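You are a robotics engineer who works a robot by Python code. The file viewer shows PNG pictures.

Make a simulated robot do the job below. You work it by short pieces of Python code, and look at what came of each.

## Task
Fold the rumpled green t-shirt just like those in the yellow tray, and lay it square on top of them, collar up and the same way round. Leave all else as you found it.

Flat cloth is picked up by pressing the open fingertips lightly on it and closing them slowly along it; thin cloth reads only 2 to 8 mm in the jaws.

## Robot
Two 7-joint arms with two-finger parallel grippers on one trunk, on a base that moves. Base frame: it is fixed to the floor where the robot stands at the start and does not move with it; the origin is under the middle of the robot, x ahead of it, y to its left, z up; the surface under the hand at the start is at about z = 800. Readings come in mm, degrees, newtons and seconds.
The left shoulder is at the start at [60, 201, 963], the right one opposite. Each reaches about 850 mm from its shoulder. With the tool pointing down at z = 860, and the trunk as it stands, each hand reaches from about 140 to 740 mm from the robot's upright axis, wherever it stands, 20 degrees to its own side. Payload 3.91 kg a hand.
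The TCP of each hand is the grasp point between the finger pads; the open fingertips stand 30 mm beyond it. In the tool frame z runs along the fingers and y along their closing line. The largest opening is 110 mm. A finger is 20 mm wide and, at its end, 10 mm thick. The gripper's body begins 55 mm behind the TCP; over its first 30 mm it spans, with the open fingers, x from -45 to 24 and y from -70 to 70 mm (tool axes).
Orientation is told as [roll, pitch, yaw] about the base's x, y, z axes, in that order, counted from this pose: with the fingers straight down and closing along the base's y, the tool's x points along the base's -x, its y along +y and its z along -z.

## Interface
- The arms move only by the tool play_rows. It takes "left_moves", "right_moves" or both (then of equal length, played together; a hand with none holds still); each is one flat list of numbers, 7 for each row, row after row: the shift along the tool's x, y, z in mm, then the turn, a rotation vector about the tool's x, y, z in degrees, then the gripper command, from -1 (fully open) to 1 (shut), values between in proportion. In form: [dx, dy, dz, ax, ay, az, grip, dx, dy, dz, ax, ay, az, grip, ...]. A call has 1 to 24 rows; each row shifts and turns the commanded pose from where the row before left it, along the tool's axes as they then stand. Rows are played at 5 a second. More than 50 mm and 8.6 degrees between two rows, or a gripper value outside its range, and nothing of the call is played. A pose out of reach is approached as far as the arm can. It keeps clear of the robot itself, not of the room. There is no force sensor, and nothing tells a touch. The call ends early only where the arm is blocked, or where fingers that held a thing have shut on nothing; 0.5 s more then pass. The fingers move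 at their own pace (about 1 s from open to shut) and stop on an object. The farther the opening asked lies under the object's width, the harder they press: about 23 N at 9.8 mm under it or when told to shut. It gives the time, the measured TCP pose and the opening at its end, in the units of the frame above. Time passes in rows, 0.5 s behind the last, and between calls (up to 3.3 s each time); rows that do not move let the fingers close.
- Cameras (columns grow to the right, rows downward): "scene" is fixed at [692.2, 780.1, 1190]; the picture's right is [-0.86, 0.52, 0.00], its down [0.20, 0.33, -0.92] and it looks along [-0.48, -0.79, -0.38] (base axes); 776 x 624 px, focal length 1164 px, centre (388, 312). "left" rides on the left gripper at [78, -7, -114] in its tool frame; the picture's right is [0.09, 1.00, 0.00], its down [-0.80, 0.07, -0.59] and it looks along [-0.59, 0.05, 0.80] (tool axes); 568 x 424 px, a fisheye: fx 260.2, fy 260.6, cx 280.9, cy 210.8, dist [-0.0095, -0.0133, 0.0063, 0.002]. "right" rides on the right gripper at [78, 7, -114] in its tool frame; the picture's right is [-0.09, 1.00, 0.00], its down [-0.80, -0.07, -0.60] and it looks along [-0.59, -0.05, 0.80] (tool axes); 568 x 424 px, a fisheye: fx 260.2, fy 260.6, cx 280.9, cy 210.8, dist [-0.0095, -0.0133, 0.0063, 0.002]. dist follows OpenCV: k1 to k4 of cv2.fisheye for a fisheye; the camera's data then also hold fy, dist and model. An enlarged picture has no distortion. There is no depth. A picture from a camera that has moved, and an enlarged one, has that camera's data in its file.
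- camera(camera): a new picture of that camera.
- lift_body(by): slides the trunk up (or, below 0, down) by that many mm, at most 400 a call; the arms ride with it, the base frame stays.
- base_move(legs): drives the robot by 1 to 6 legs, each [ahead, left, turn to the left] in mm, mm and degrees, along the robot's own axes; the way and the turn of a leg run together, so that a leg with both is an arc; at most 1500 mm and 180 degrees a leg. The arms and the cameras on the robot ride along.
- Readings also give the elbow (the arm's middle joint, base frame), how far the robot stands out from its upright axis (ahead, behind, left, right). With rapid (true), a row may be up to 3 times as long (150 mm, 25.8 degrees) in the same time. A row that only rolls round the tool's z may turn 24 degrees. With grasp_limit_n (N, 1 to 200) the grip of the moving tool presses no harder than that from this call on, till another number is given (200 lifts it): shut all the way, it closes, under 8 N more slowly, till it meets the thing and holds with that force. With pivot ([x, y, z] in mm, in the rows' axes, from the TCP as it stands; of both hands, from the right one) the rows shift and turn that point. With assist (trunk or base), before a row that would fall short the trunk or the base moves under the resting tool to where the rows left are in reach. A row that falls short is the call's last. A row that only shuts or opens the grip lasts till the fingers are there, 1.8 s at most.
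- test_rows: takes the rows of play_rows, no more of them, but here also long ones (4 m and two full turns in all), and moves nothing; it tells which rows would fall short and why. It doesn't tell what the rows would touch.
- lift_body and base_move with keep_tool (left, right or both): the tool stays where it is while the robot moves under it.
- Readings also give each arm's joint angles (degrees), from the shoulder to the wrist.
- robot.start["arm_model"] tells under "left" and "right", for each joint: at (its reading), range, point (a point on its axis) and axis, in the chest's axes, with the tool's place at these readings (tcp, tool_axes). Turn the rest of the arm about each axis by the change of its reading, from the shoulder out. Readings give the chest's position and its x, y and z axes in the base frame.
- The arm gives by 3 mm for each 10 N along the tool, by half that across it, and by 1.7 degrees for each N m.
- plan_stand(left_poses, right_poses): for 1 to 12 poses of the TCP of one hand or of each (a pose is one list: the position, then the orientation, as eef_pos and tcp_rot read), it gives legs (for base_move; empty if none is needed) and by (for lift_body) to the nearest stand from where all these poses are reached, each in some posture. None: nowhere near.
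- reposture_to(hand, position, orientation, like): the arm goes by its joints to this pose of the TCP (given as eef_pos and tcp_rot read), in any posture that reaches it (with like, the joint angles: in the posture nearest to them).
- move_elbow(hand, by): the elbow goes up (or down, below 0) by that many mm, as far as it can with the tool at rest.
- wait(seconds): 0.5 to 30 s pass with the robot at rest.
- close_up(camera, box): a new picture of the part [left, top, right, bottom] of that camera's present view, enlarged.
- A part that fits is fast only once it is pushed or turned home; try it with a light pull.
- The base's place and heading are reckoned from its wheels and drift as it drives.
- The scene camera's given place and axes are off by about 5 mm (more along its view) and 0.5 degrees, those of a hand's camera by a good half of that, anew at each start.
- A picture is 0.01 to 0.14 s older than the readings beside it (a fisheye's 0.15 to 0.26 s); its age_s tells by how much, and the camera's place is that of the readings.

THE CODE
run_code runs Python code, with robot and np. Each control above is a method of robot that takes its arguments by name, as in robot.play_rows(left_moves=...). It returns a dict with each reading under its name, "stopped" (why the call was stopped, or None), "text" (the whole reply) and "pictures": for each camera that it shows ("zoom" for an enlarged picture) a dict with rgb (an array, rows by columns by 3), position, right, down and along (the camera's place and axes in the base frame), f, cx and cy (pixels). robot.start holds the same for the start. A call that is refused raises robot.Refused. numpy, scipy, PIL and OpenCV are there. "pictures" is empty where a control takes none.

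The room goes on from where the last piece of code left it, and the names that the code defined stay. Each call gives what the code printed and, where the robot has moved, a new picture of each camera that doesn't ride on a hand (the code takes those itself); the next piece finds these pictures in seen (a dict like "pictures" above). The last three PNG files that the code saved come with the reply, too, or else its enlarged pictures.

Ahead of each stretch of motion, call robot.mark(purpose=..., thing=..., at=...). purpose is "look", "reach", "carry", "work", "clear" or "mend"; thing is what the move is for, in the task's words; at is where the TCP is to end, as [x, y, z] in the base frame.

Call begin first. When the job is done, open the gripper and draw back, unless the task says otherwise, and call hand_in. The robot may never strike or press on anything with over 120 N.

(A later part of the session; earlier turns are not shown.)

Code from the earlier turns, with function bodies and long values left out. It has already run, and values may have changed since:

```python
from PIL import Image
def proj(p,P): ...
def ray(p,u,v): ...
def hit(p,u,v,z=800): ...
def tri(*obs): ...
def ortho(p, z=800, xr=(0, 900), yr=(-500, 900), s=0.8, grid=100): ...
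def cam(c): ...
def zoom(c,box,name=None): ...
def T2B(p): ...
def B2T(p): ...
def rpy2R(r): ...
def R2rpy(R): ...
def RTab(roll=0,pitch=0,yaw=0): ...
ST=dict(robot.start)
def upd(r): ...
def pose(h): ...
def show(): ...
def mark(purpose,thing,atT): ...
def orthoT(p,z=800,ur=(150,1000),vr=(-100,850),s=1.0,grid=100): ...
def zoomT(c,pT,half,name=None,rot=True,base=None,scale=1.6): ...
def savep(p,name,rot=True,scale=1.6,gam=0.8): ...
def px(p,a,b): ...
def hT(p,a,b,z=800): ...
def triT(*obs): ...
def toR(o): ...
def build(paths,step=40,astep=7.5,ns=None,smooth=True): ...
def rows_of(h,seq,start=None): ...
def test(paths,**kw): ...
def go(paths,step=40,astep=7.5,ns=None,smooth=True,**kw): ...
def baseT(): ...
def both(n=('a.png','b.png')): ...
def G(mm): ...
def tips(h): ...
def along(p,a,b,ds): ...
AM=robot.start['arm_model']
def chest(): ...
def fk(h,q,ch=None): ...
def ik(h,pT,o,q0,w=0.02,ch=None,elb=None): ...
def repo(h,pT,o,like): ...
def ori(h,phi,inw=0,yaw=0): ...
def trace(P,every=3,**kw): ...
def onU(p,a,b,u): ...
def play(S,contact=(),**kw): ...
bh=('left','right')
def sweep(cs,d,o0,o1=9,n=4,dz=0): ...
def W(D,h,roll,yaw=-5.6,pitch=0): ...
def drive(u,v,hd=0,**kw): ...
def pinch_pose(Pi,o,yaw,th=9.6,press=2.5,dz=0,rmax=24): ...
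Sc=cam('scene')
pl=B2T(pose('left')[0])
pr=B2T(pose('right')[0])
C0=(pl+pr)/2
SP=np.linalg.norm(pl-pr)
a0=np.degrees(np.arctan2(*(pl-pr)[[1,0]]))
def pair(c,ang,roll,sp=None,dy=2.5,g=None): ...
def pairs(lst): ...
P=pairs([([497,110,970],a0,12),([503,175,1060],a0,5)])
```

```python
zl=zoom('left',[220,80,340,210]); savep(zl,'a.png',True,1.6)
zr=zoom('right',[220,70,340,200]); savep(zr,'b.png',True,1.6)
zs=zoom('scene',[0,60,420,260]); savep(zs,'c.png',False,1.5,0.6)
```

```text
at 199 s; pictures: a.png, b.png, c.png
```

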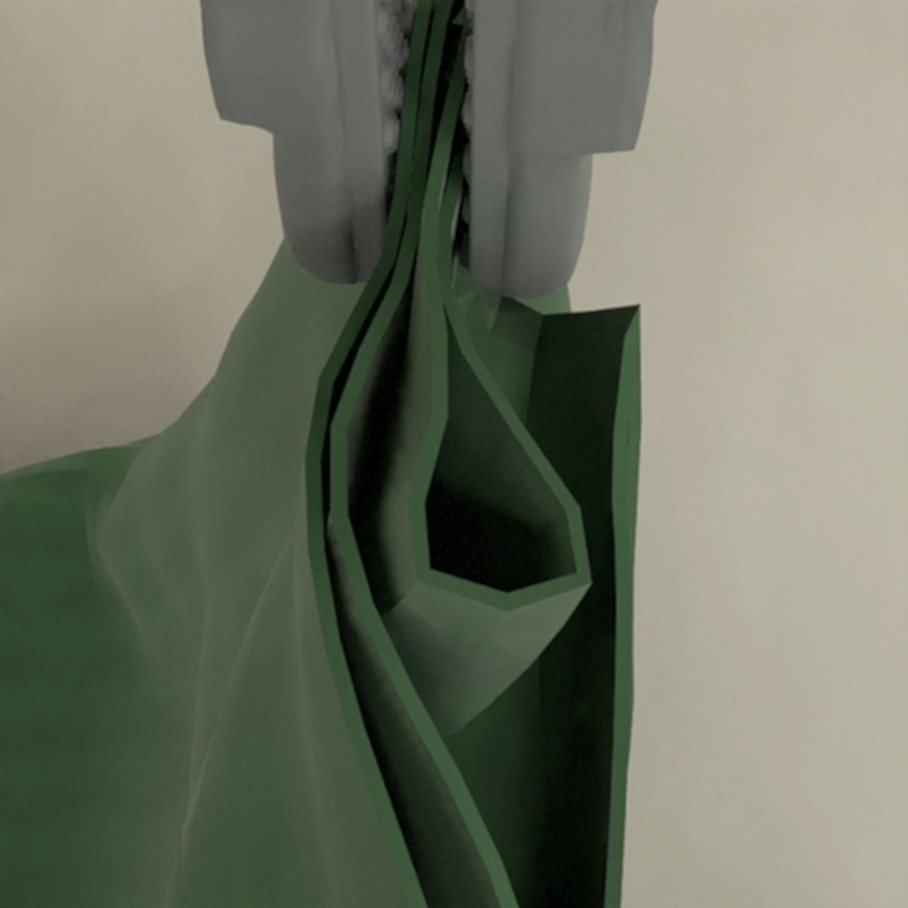

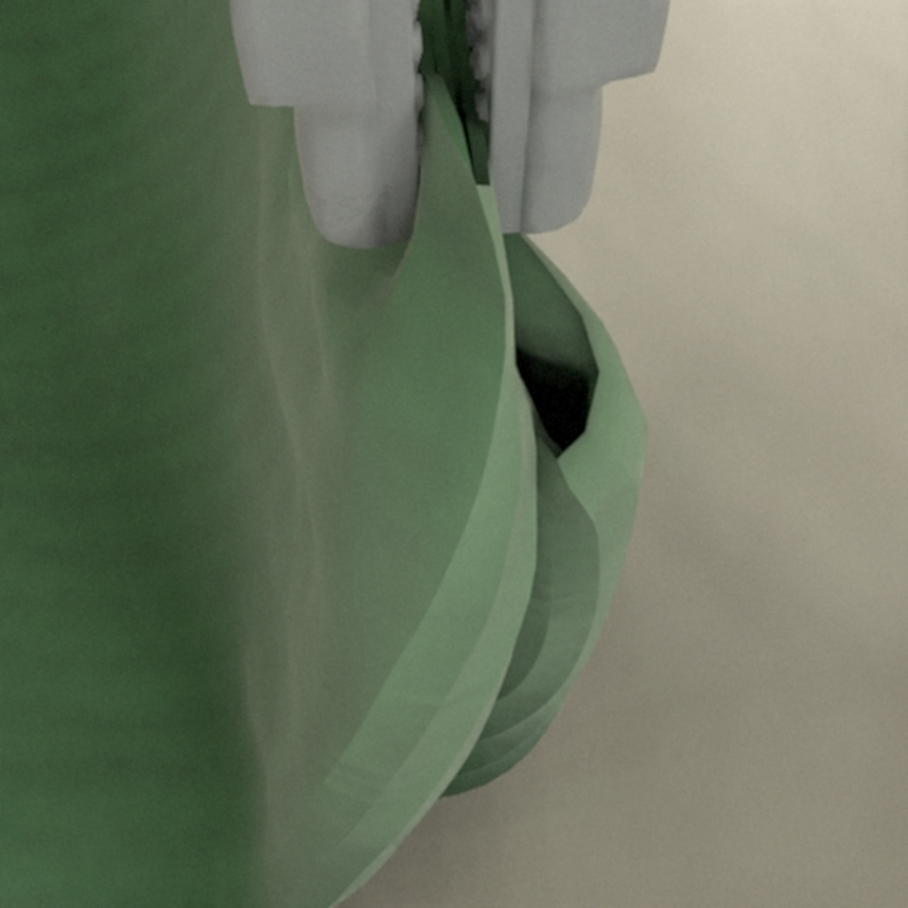

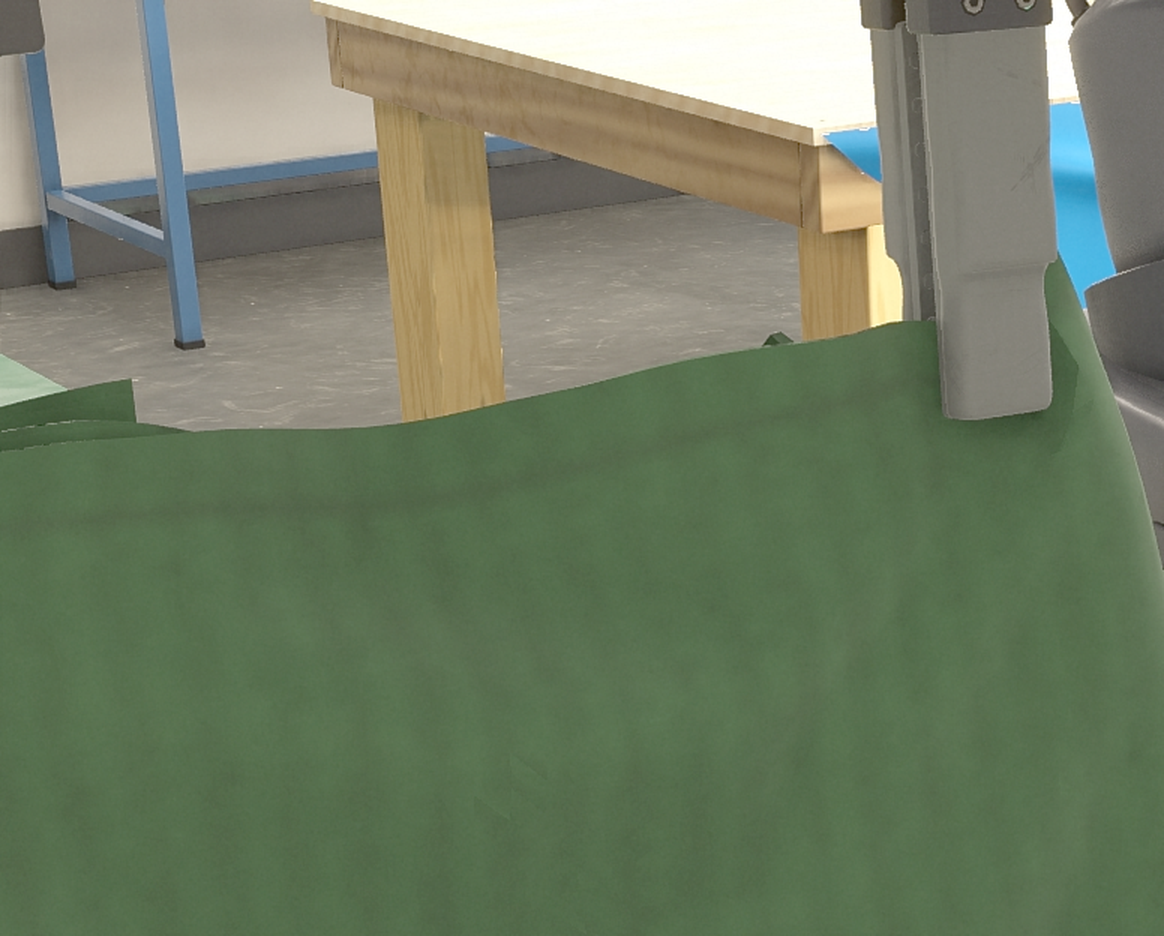

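```python
P=pairs([([506,215,1130],a0,0),([512,220,1190],0,0),([545,200,1212],28,-4),([600,172,1215],60,-10),([680,146,1215],90,-20)])
trace(P,every=3); r=test(P)
# lay-down relative to the present base (u 70.7, v 146)
q={h:ST[h+'_joint angles'] for h in bh}
S=build(P)
for h in bh:
    for p,R,g in S[h]: q[h],e,el=ik(h,B2T(p),R,q[h])
for c,ro in [([720,146,1190],-22),([700,146,1150],-22),([620,146,1070],-25),([520,146,970],-30),([440,146,890],-35),([410,146,868],-40),([360,146,930],-40)]:
    w=pair(c,90,ro)
    for h in bh:
        q[h],e,el=ik(h,w[h][0],w[h][1],q[h]); print(c,h,q[h].round(),e,el)
```

```text
left
   [ 611.  205. 1130.] [-41  47 -34  68   5  76  11] 0.0 [ 317.  277. 1410.]
   [ 623.  228. 1199.] [-40  45 -37  58   6  88  20] 0.0 [ 315.  288. 1415.]
   [ 638.  250. 1212.] [-38  45 -41  54  11  88  36] 0.0 [ 321.  293. 1412.]
   [ 647.  261. 1214.] [-39  44 -45  57  14  84  52] 0.0 [ 314.  293. 1417.]
   [ 657.  263. 1215.] [-42  44 -50  60  16  78  69] 0.0 [ 305.  284. 1420.]
   [ 674.  255. 1215.] [-47  46 -56  61  17  70  87] 0.0 [ 299.  262. 1418.]
   [ 680.  252. 1215.] [-48  47 -58  62  17  69  94] 0.0 [ 298.  253. 1415.]
right
   [ 401.  225. 1130.] [-56  33  -7  96 -10  67  62] 0.0 [ 233.   -9. 1456.]
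   [ 413.  210. 1199.] [-54  29  -5  87 -12  80  48] 0.0 [ 227.  -31. 1460.]
   [ 452.  150. 1212.] [-46  26  -4  86 -17  84  21] 0.0 [ 231.  -60. 1460.]
   [ 504.  105. 1214.] [-39  26  -3  84 -23  82  -4] 0.0 [ 244.  -73. 1455.]
   [ 571.   71. 1215.] [-31  29  -2  77 -27  78 -30] 0.0 [ 270.  -78. 1444.]
   [ 653.   48. 1215.] [-23  35   1  66 -29  73 -54] 0.0 [ 309.  -79. 1423.]
   [ 680.   40. 1215.] [-20  38   2  61 -29  71 -62] 0.0 [ 324.  -81. 1413.]
19 rows; every row is in reach
[720, 146, 1190] left [-42.  53. -55.  56.  20.  66.  93.] 0.0 [ 331.  249. 1391.]
[720, 146, 1190] right [-18.  44.   2.  55. -30.  68. -64.] 0.0 [ 353.  -70. 1391.]
[700, 146, 1150] left [-45.  52. -55.  67.  20.  57.  92.] 0.0 [ 317.  243. 1399.]
[700, 146, 1150] right [-18.  41.   1.  67. -31.  60. -60.] 0.0 [ 342.  -79. 1399.]
[620, 146, 1070] left [-56.  47. -56.  97.  20.  32.  90.] 0.0 [ 271.  237. 1424.]
[620, 146, 1070] right [-23.  34.  -6.  97. -40.  37. -44.] 0.0 [ 304.  -83. 1425.]
[520, 146, 970] left [-54.  46. -43. 124.  22.  -2.  93.] 0.0 [ 274.  240. 1424.]
[520, 146, 970] right [ -16.   37.    3.  124. -101.   30.   21.] 0.1 [ 325.  -96. 1410.]
[440, 146, 890] left [-49.  61. -29. 139.  20. -37. 106.] 0.0 [ 327.  194. 1365.]
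[440, 146, 890] right [  -6.   56.   12.  139. -139.   58.   60.] 0.0 [ 409.  -90. 1326.]
[410, 146, 868] left [-50.  73. -23. 142.  24. -53. 113.] 0.0 [ 339.  150. 1316.]
[410, 146, 868] right [  -8.   68.   11.  142. -147.   75.   71.] 0.0 [ 442.  -60. 1269.]
[360, 146, 930] left [-62.  58. -19. 150.  45. -44. 102.] 14.7 [ 265.  171. 1392.]
[360, 146, 930] right [ -19.   58.   20.  150. -124.   74.   72.] 15.6 [ 402.  -26. 1337.]
at 199 s; pictures: scene
```

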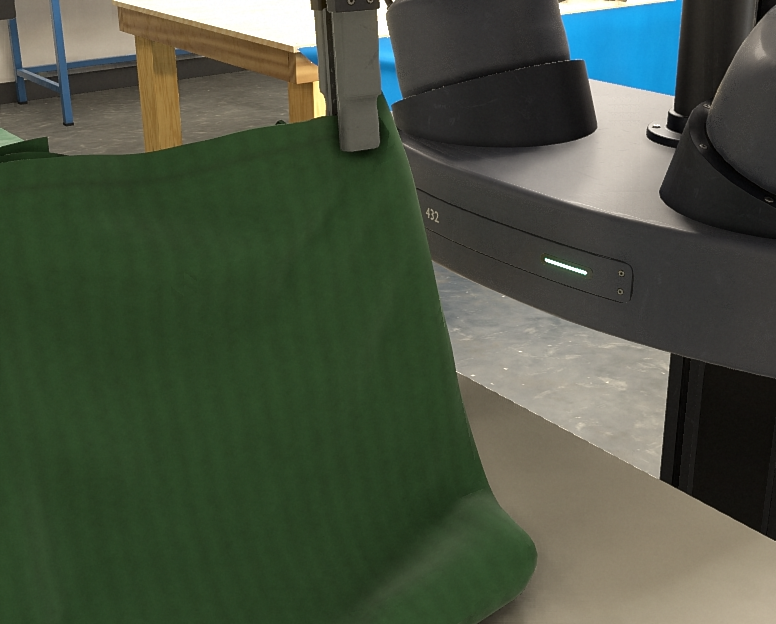

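```python
q0={'left':[-48,47,-58,62,17,69,94],'right':[-20,38,2,61,-29,71,-62]}
def scan(ub,cz,line,dv=0,pr=False):
    q=dict(q0); out={h:[] for h in bh}; E=0
    for (c1,r1),(c2,r2) in zip(line[:-1],line[1:]):
        for t in np.linspace(0,1,4)[:-1] if c2 is not line[-1][0] else np.linspace(0,1,4):
            c=np.array(c1)*(1-t)+np.array(c2)*t; ro=r1*(1-t)+r2*t
            w=pair([c[0]-ub+70.7,146+dv,c[1]+1137-cz],90,ro)
            for h in bh:
                q[h],e,el=ik(h,w[h][0],w[h][1],q[h]); out[h].append(q[h]); E=max(E,e)
    s=''
    for h in bh:
        a=np.array(out[h]); s+=f" | {h} J4 {a[:,3].min():.0f}..{a[:,3].max():.0f} J6 {a[:,5].min():.0f}..{a[:,5].max():.0f} maxstep {np.abs(np.diff(a,axis=0)).max():.0f}"
        if pr: print(a.round().astype(int))
    print(ub,cz,dv,'err',E,s)
line=[([700,1215],-20),([705,1170],-20),([620,1085],-20),([520,985],-22),([430,895],-26),([375,868],-30),([345,910],-30)]
for ub in (30,0,-40):
    for cz in (1137,1060,980):
        scan(ub,cz,line)
```

```text
30 1137 0 err 0  | left J4 40..146 J6 -38..77 maxstep 14 | right J4 39..147 J6 -35..78 maxstep 15
30 1060 0 err 0.2  | left J4 7..147 J6 -19..99 maxstep 20 | right J4 5..147 J6 18..100 maxstep 35
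30 980 0 err 30.3  | left J4 4..142 J6 5..100 maxstep 22 | right J4 4..142 J6 30..100 maxstep 22
0 1137 0 err 0.1  | left J4 22..142 J6 -33..85 maxstep 18 | right J4 22..142 J6 13..86 maxstep 50
0 1060 0 err 16.4  | left J4 4..143 J6 -16..96 maxstep 32 | right J4 4..143 J6 -20..96 maxstep 31
0 980 0 err 45.4  | left J4 4..138 J6 5..100 maxstep 31 | right J4 4..138 J6 29..100 maxstep 31
-40 1137 0 err 16.1  | left J4 4..135 J6 -27..88 maxstep 27 | right J4 4..135 J6 -26..88 maxstep 27
-40 1060 0 err 38.3  | left J4 4..136 J6 -11..92 maxstep 32 | right J4 4..136 J6 -16..92 maxstep 32
-40 980 0 err 65.9  | left J4 4..132 J6 7..98 maxstep 34 | right J4 4..132 J6 28..98 maxstep 33
at 199 s; pictures: none, as the robot has not moved
```

```python
P=pairs([([506,215,1130],a0,0),([514,220,1190],0,0),([555,200,1212],30,-4),([630,170,1215],63,-11),([700,150,1215],86,-18),([720,146,1215],90,-20)])
r=test(P,step=30,astep=6.5)
if 'every row' in r['text']:
    mark('carry','folded green t-shirt',[720,146,1215])
    ok=go(P,step=30,astep=6.5,contact=bh); show()
    L,R_=both()
```

```text
22 rows; every row is in reach
left T [ 720.3  251.5 1214.9] rpyT [-20.1  -0.   92.4] open 6.1 J [-30.6, 46.2, -25.5, 49.1, -6.6, 72.1, 105.0] elbT [ 340.  312. 1400.]
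right T [ 721.8   41.1 1213.3] rpyT [-19.8  -0.1  87.4] open 4.9 J [-18.0, 45.2, 4.0, 48.2, -29.5, 75.6, -66.0] elbT [ 357.  -66. 1387.]
baseT [ 70.7 145.5] 5.8 chest z 1137.3 out [690.0, 290.0, 300.0, 290.0] t 204.1 stopped None
at 204 s; pictures: scene, a.png, b.png
```

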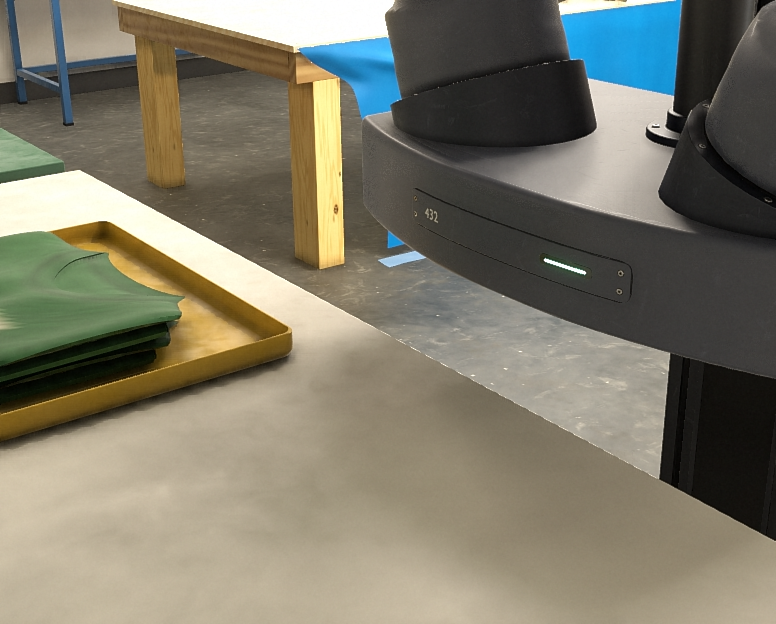

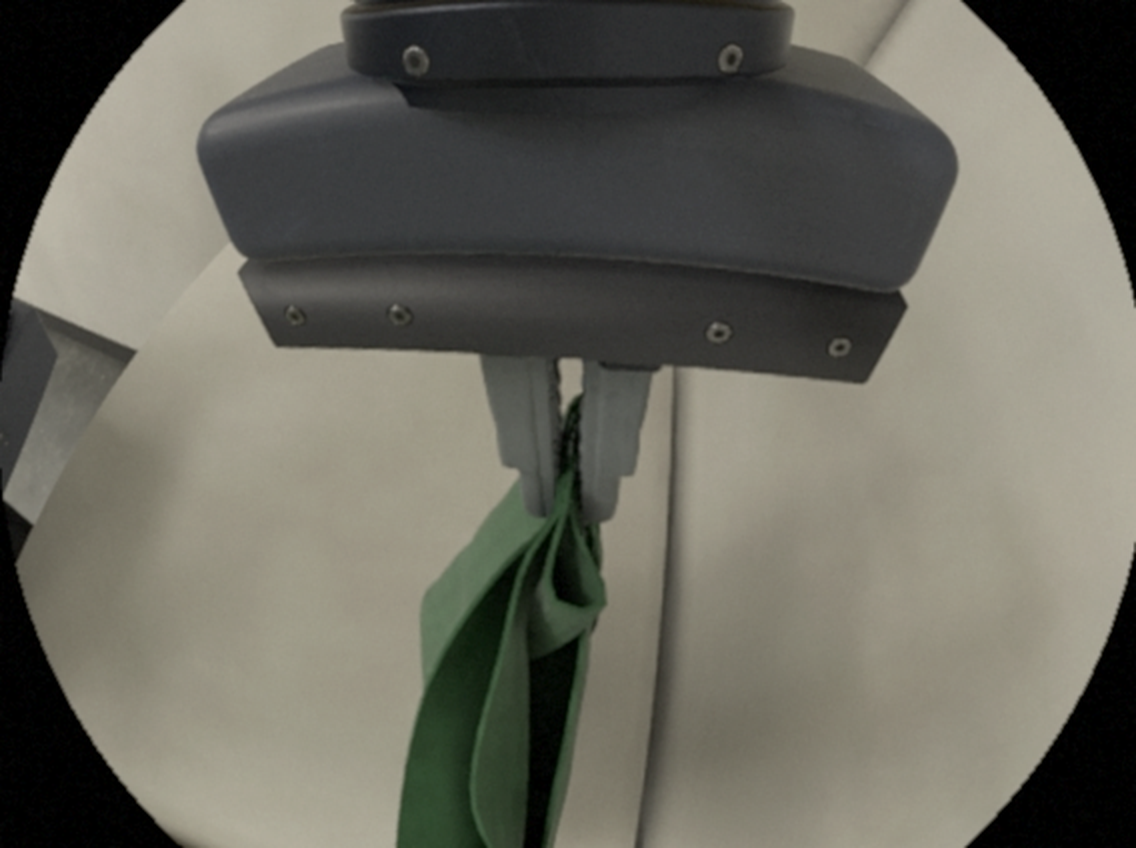

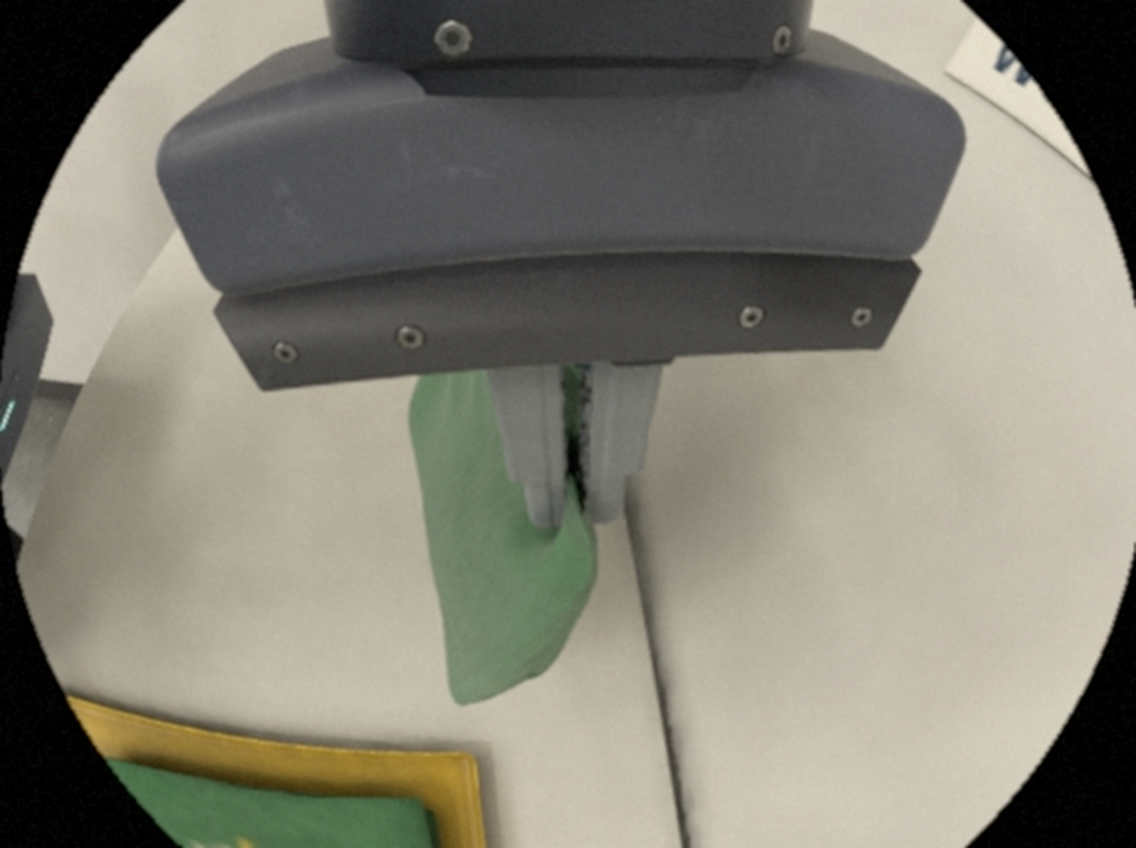

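```python
L=cam('left');R_=cam('right')
zl=zoom('left',[220,0,400,210]); savep(zl,'a.png',True,1.6,0.7)
zr=zoom('right',[230,50,390,250]); savep(zr,'b.png',True,1.6,0.7)
savep(R_,'c.png',True,2)
```

```text
at 206 s; pictures: a.png, b.png, c.png
```

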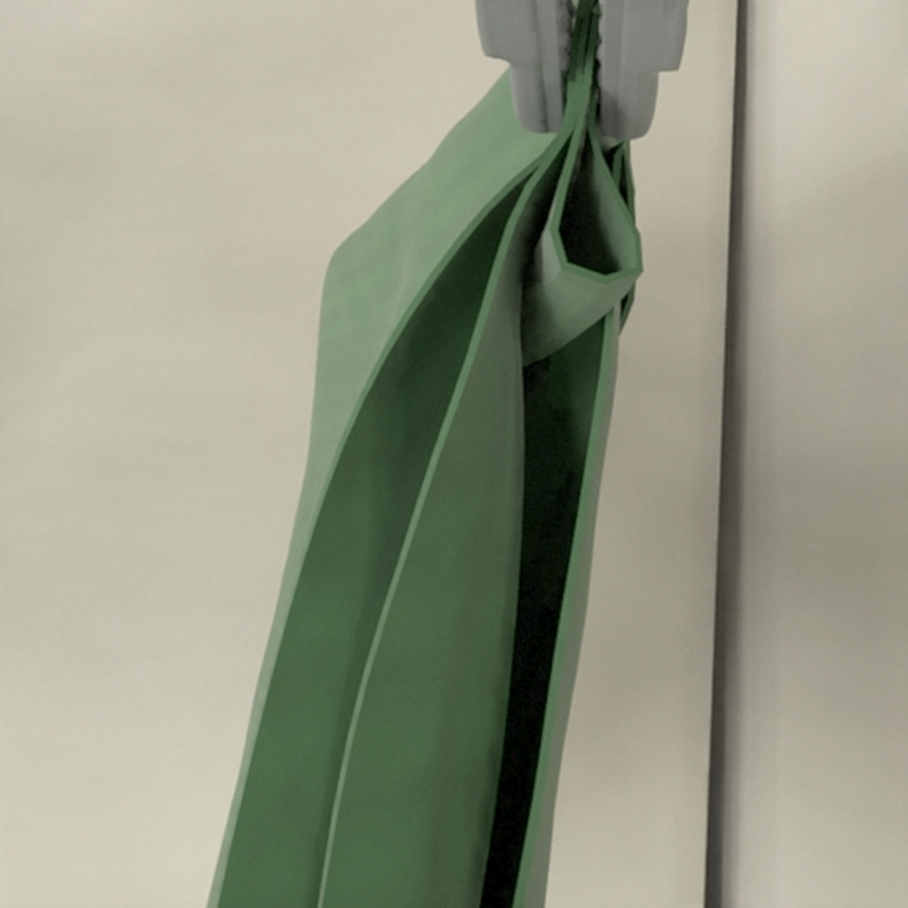

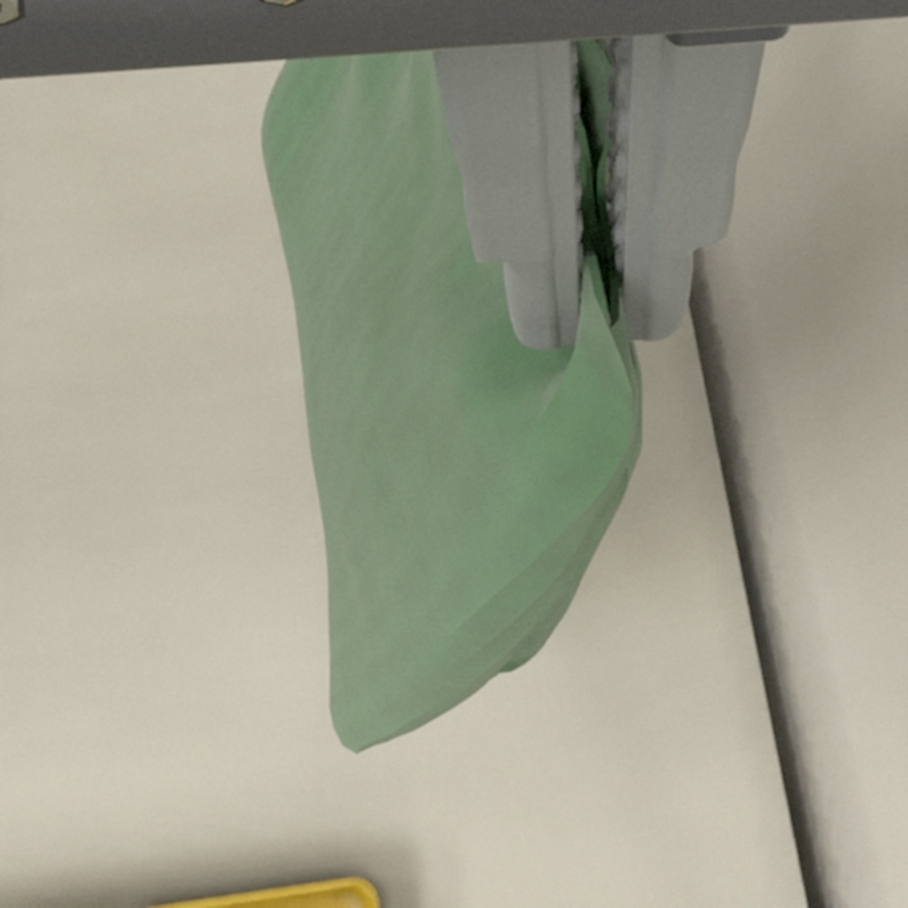

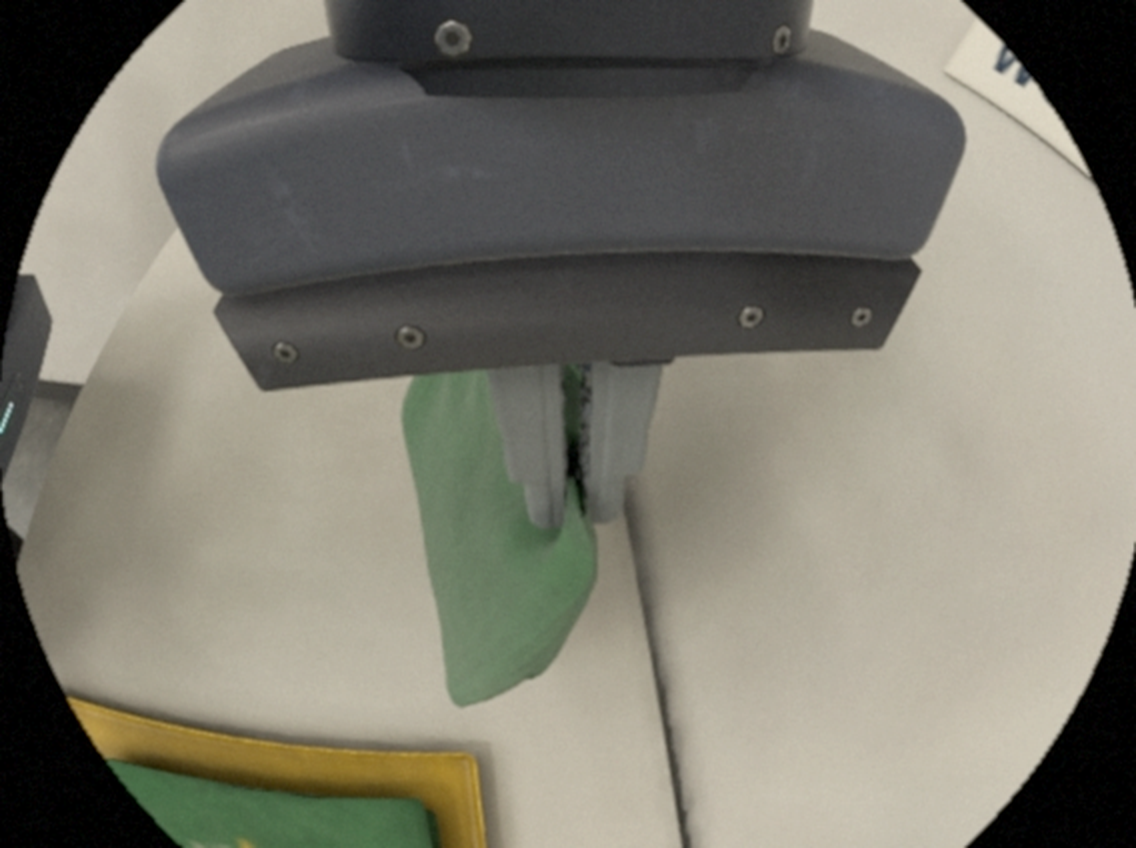

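```python
savep(L,'d.png',True,2); savep(R_,'c.png',True,2)
zl['_s']=1.6; zr['_s']=1.6
print(zl['rgb'].shape, zr['rgb'].shape)
print('left-bottom corner',triT((zl,330,258),(zr,264,125)))
for z in (850,870,890): print(z,'right-bottom',hT(zr,352,750,z),'left-bottom',hT(zl,330,258,z),hT(zr,264,125,z))
print('tray far-left corner',hT(R_,472,755,818),'stack far-left',hT(R_,422,798,832))
```

```text
(568, 568, 3) (568, 568, 3)
left-bottom corner (array([686. , 283.2, 906.9]), array([0.6, 0.6]))
850 right-bottom [742.4  12.  850. ] left-bottom [684.6 298.3 850. ] [688.5 327.4 850. ]
870 right-bottom [739.4  10.1 870. ] left-bottom [684.9 293.  870. ] [687.8 311.9 870. ]
890 right-bottom [736.5   8.1 890. ] left-bottom [685.2 287.7 890. ] [687.2 296.4 890. ]
tray far-left corner [756.6 -33.9 818. ] stack far-left [706.1 -73.3 832. ]
at 206 s; pictures: d.png, c.png
```

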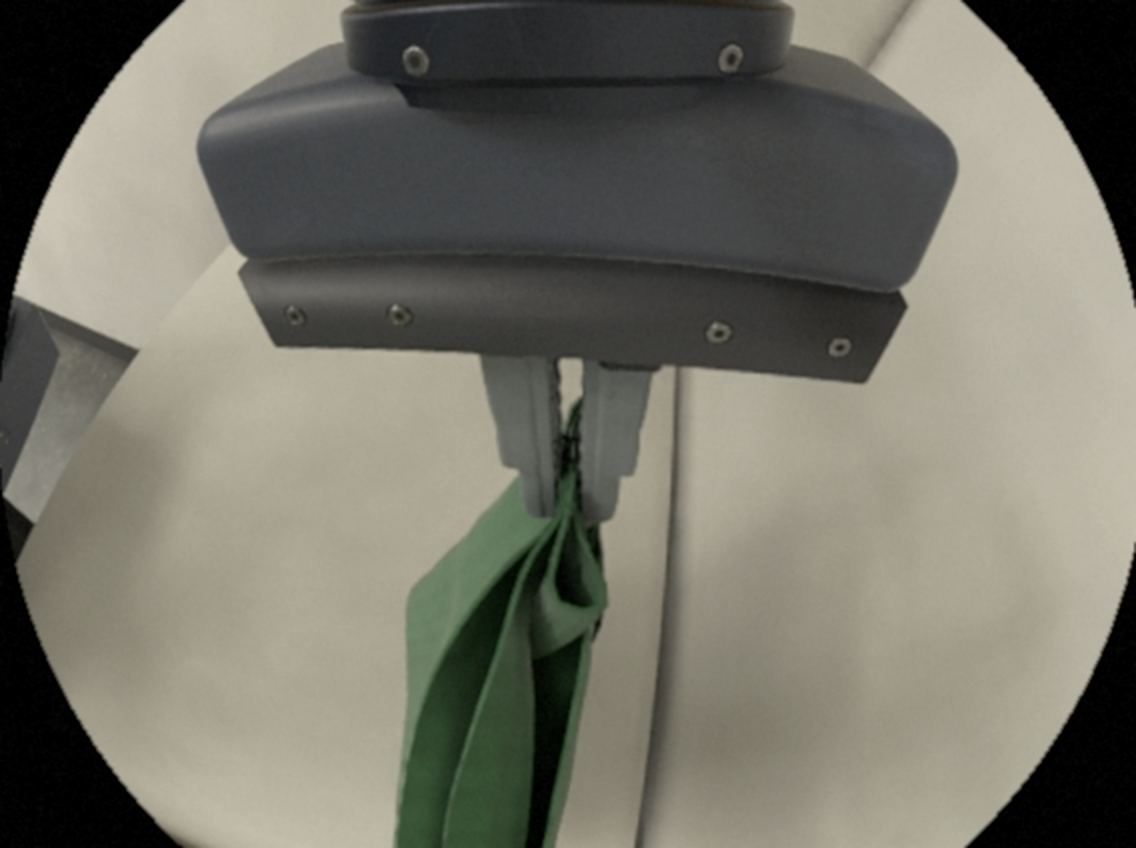

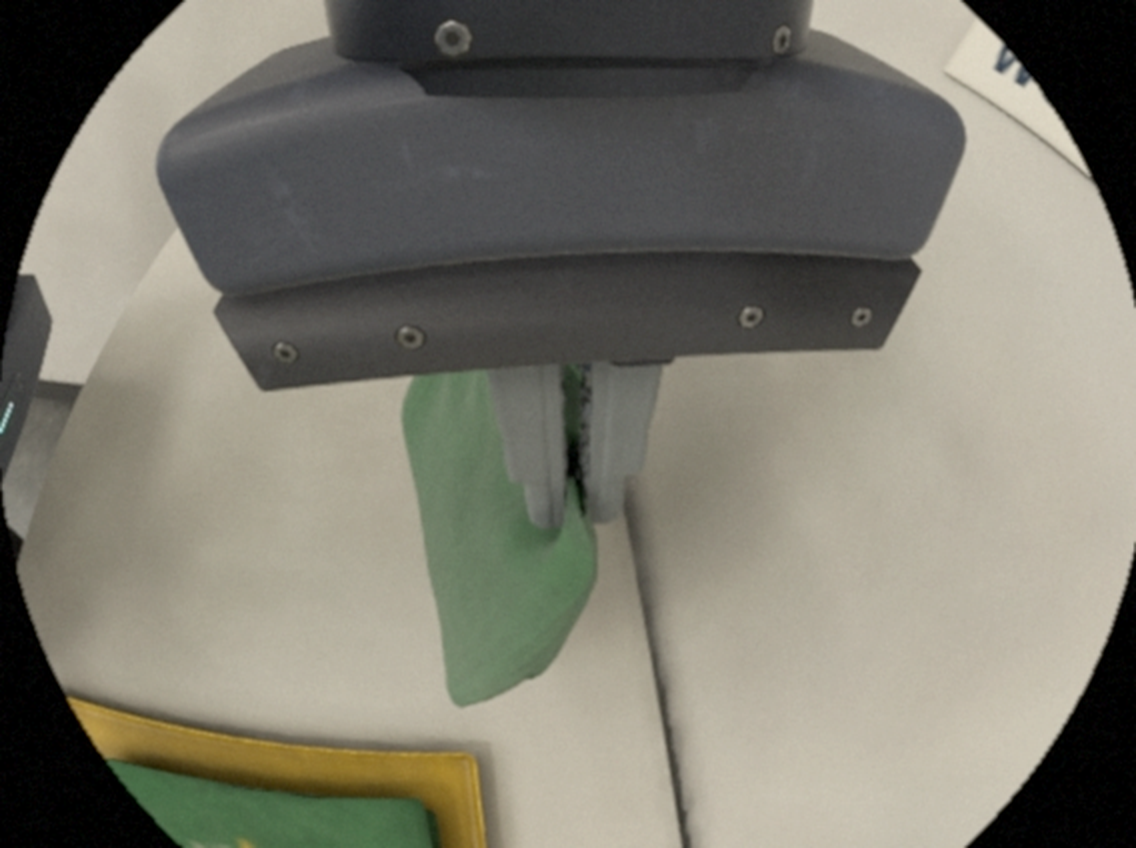

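```python
Sc=cam('scene'); Sc['_rot']=False; Sc['_s']=1
print('wood leg',hT(Sc,320,265,0),'blue mark',hT(Sc,400,260,0))
mark('carry','folded green t-shirt',[685,-212,1215])
drive(35,-212,0); show()
L,R_=both()
```

```text
wood leg [-1026.1 -1996.      0. ] blue mark [-1241.1 -1887.2     0. ]
left T [ 685.5 -105.4 1215.3] rpyT [-20.   -0.3  92.8] open 6.1 J [-30.4, 46.4, -25.6, 48.8, -6.6, 72.5, 105.0] elbT [ 306.  -44. 1399.]
right T [ 687.2 -316.  1213.3] rpyT [-19.8  -0.2  87.5] open 4.9 J [-18.2, 45.4, 4.0, 47.9, -29.5, 75.8, -65.8] elbT [ 324. -421. 1386.]
baseT [  37.8 -204.4] 5.9 chest z 1137.3 out [690.0, 290.0, 290.0, 290.0] t 208.4 stopped None
at 209 s; pictures: scene, a.png, b.png
```

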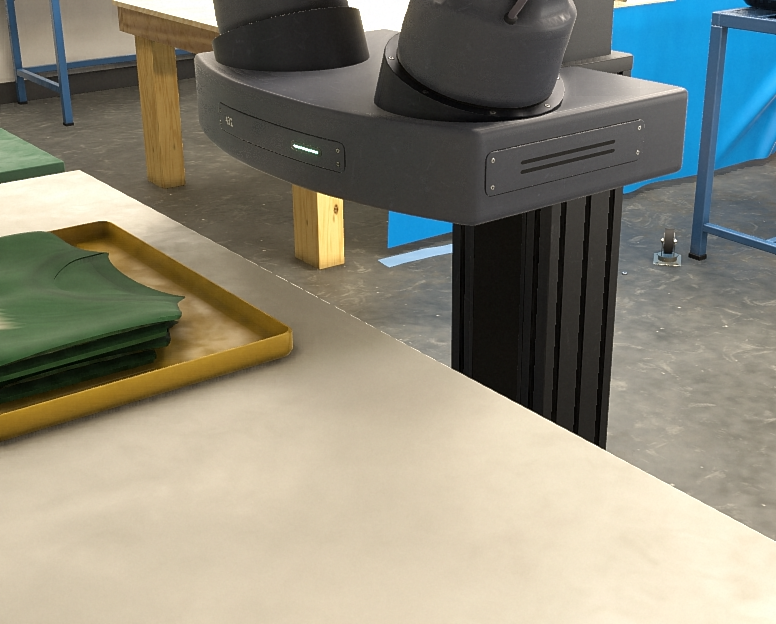

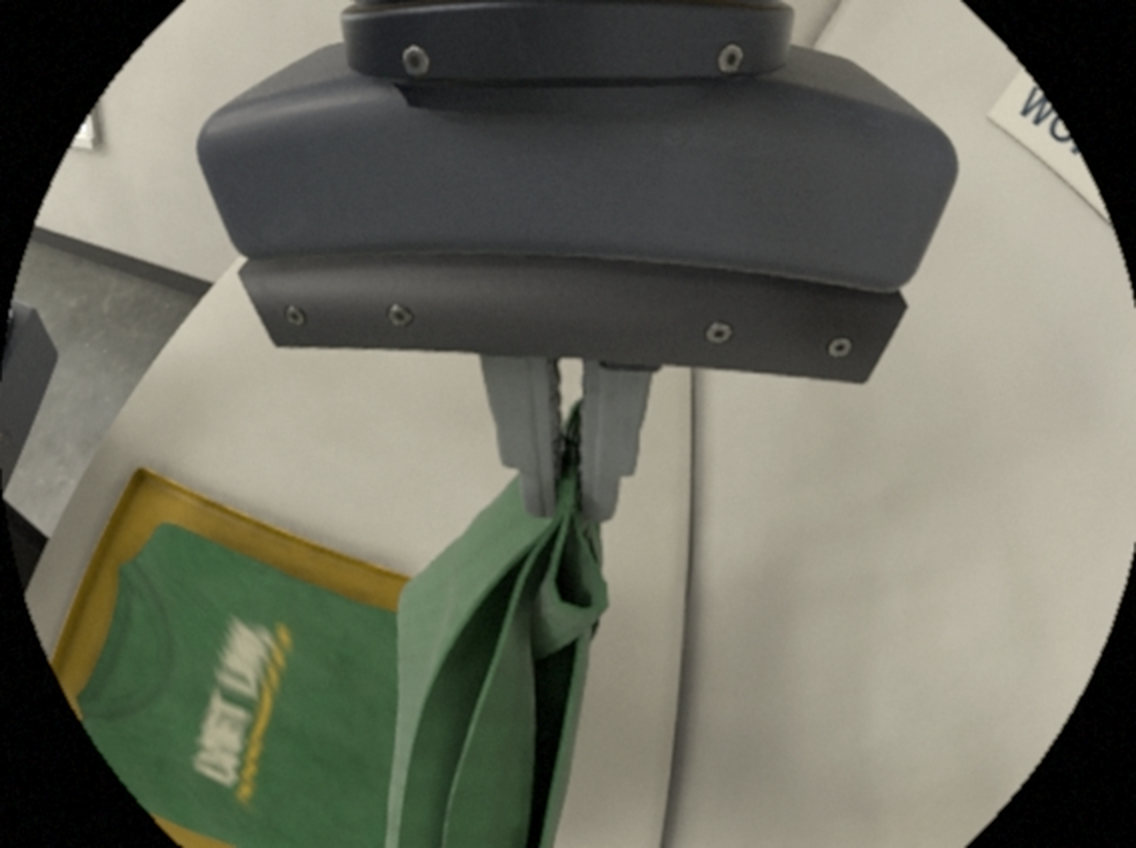

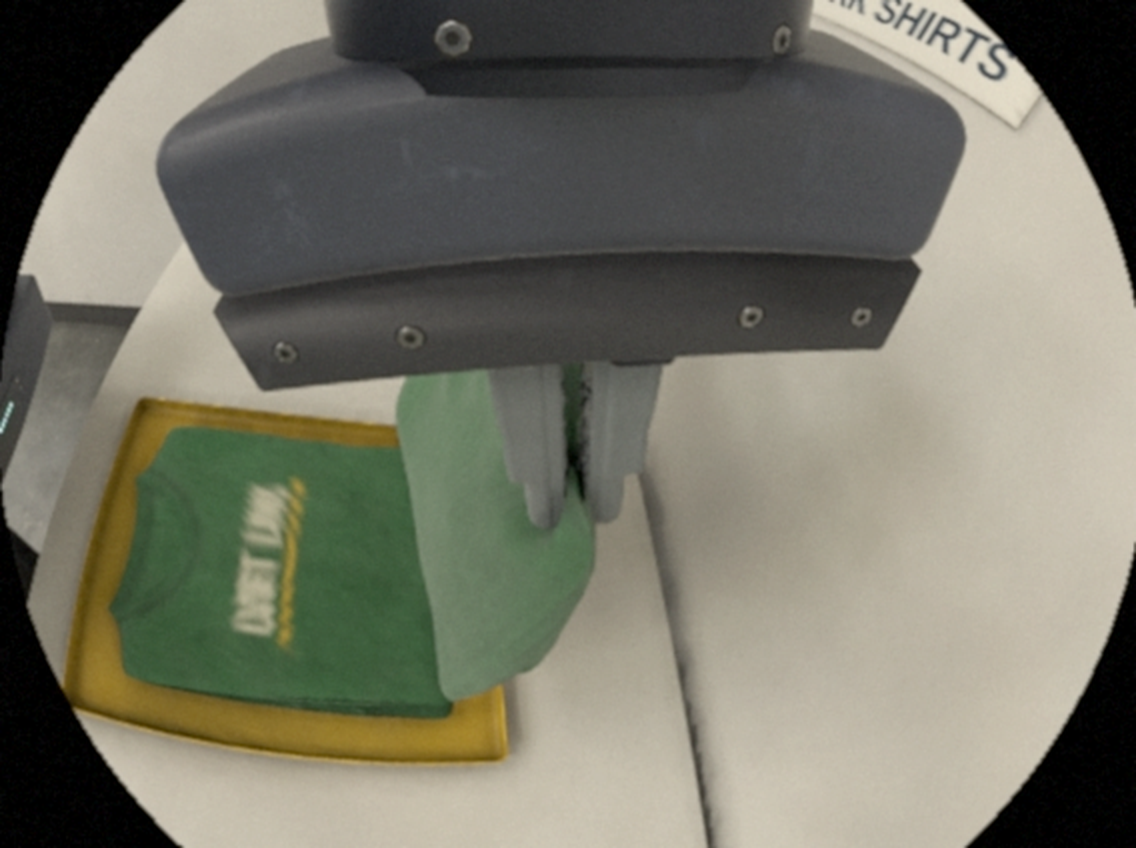

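```python
L=cam('left');R_=cam('right')
zl=zoom('left',[330,0,560,220]); savep(zl,'a.png',True,1.8,0.7)
zr=zoom('right',[300,20,550,270]); savep(zr,'b.png',True,1.8,0.7)
a=orthoT(zl,832,(280,800),(-440,20),1.5,50); b=orthoT(zr,832,(280,800),(-440,20),1.5,50)
im=Image.new('RGB',(a.width*2,a.height)); im.paste(a,(0,0)); im.paste(b,(a.width,0)); im.save('c.png')
```

```text
at 210 s; pictures: a.png, b.png, c.png
```

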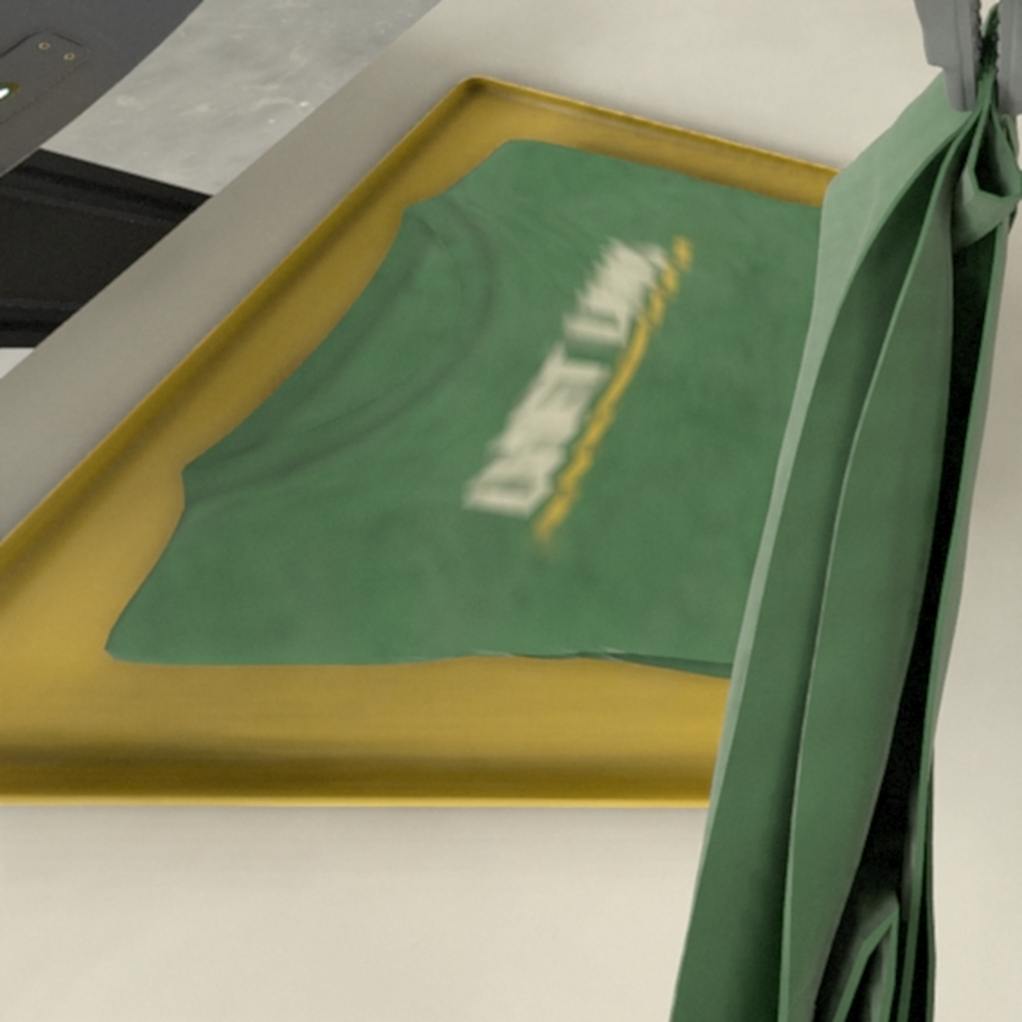

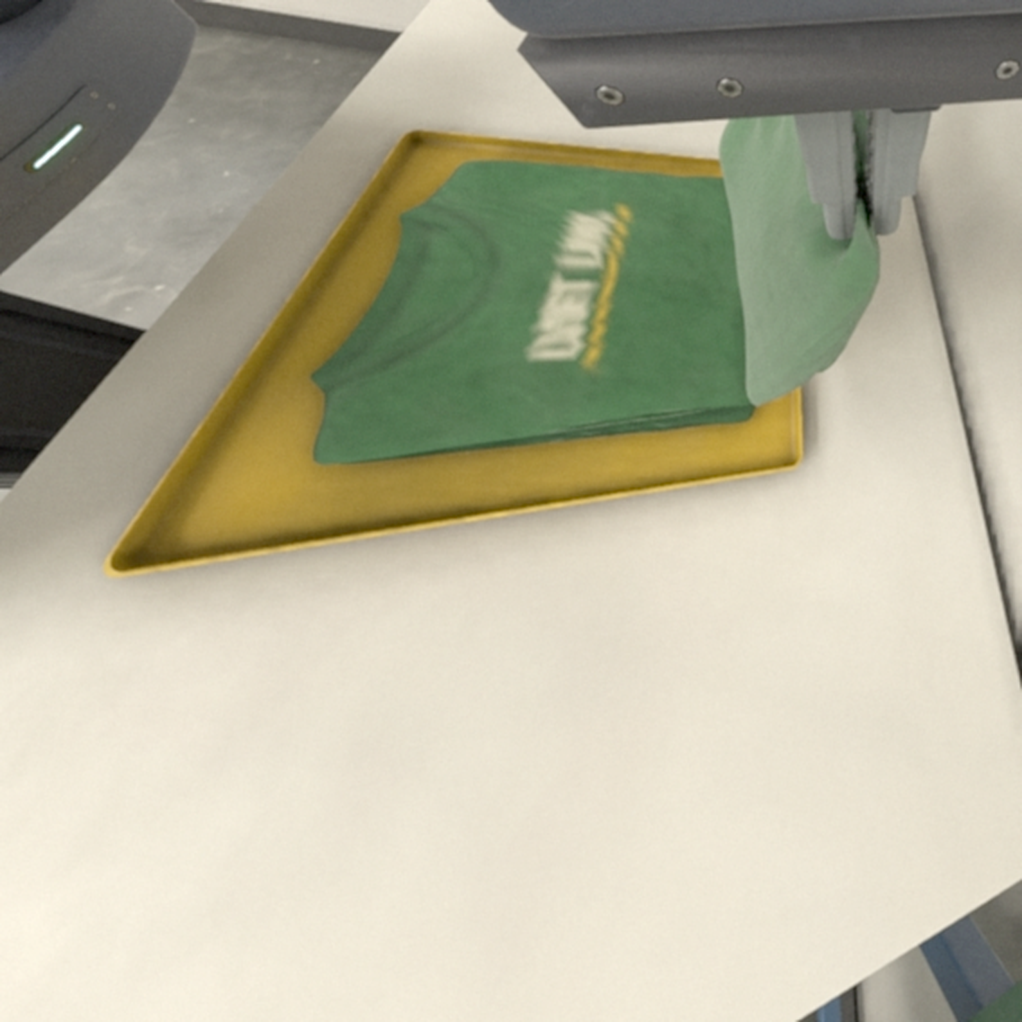

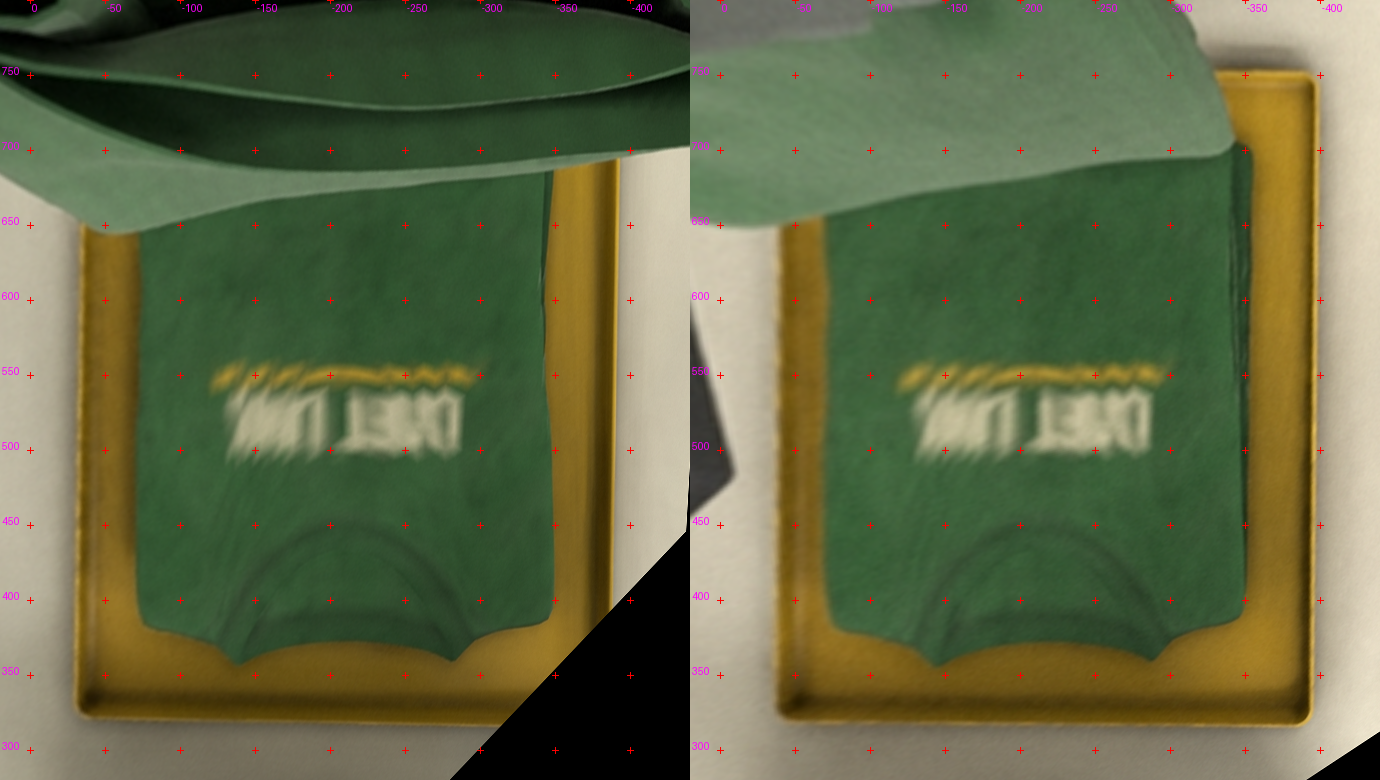

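```python
print('tipL',triT((zl,404,211),(zr,402,214)))
print('tipR',triT((zl,185,469),(zr,313,376)))
print('shR',triT((zl,108,652),(zr,315,459)))
print('shL',triT((zl,512,141),(zr,465,163)))
print('printD',triT((zl,468,503),(zr,530,358)))
print('line end L',triT((zl,683,245),(zr,624,211)))
print('line end R',triT((zl,543,533),(zr,590,360)))
print('tray near-left',triT((zl,474,77),(zr,414,131)))
print('fold left',triT((zl,830,183),(zr,721,150)))
for z in (860,880,900): print('fold right',hT(zr,757,404,z))
savep(L,'a.png',True,2); savep(R_,'b.png',True,2)
```

```text
tipL (array([ 353.6, -139.8,  825.9]), array([0.4, 0.4]))
tipR (array([ 352.8, -284.9,  818.2]), array([0.5, 0.5]))
shR (array([ 391.2, -345.2,  835.3]), array([0.6, 0.6]))
shL (array([383.2, -75.4, 829.1]), array([1.2, 1.2]))
printD (array([ 502.4, -284.8,  834.7]), array([0.3, 0.3]))
line end L (array([ 547.4, -125.8,  829. ]), array([1., 1.]))
line end R (array([ 552.5, -292.1,  845.8]), array([0.3, 0.3]))
tray near-left (array([314.8, -26.7, 813.9]), array([0.6, 0.6]))
fold left (array([648.3, -63.9, 886.6]), array([1.6, 1.6]))
fold right [ 703.5 -344.1  860. ]
fold right [ 700.7 -346.1  880. ]
fold right [ 697.9 -348.1  900. ]
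at 210 s; pictures: a.png, b.png
```

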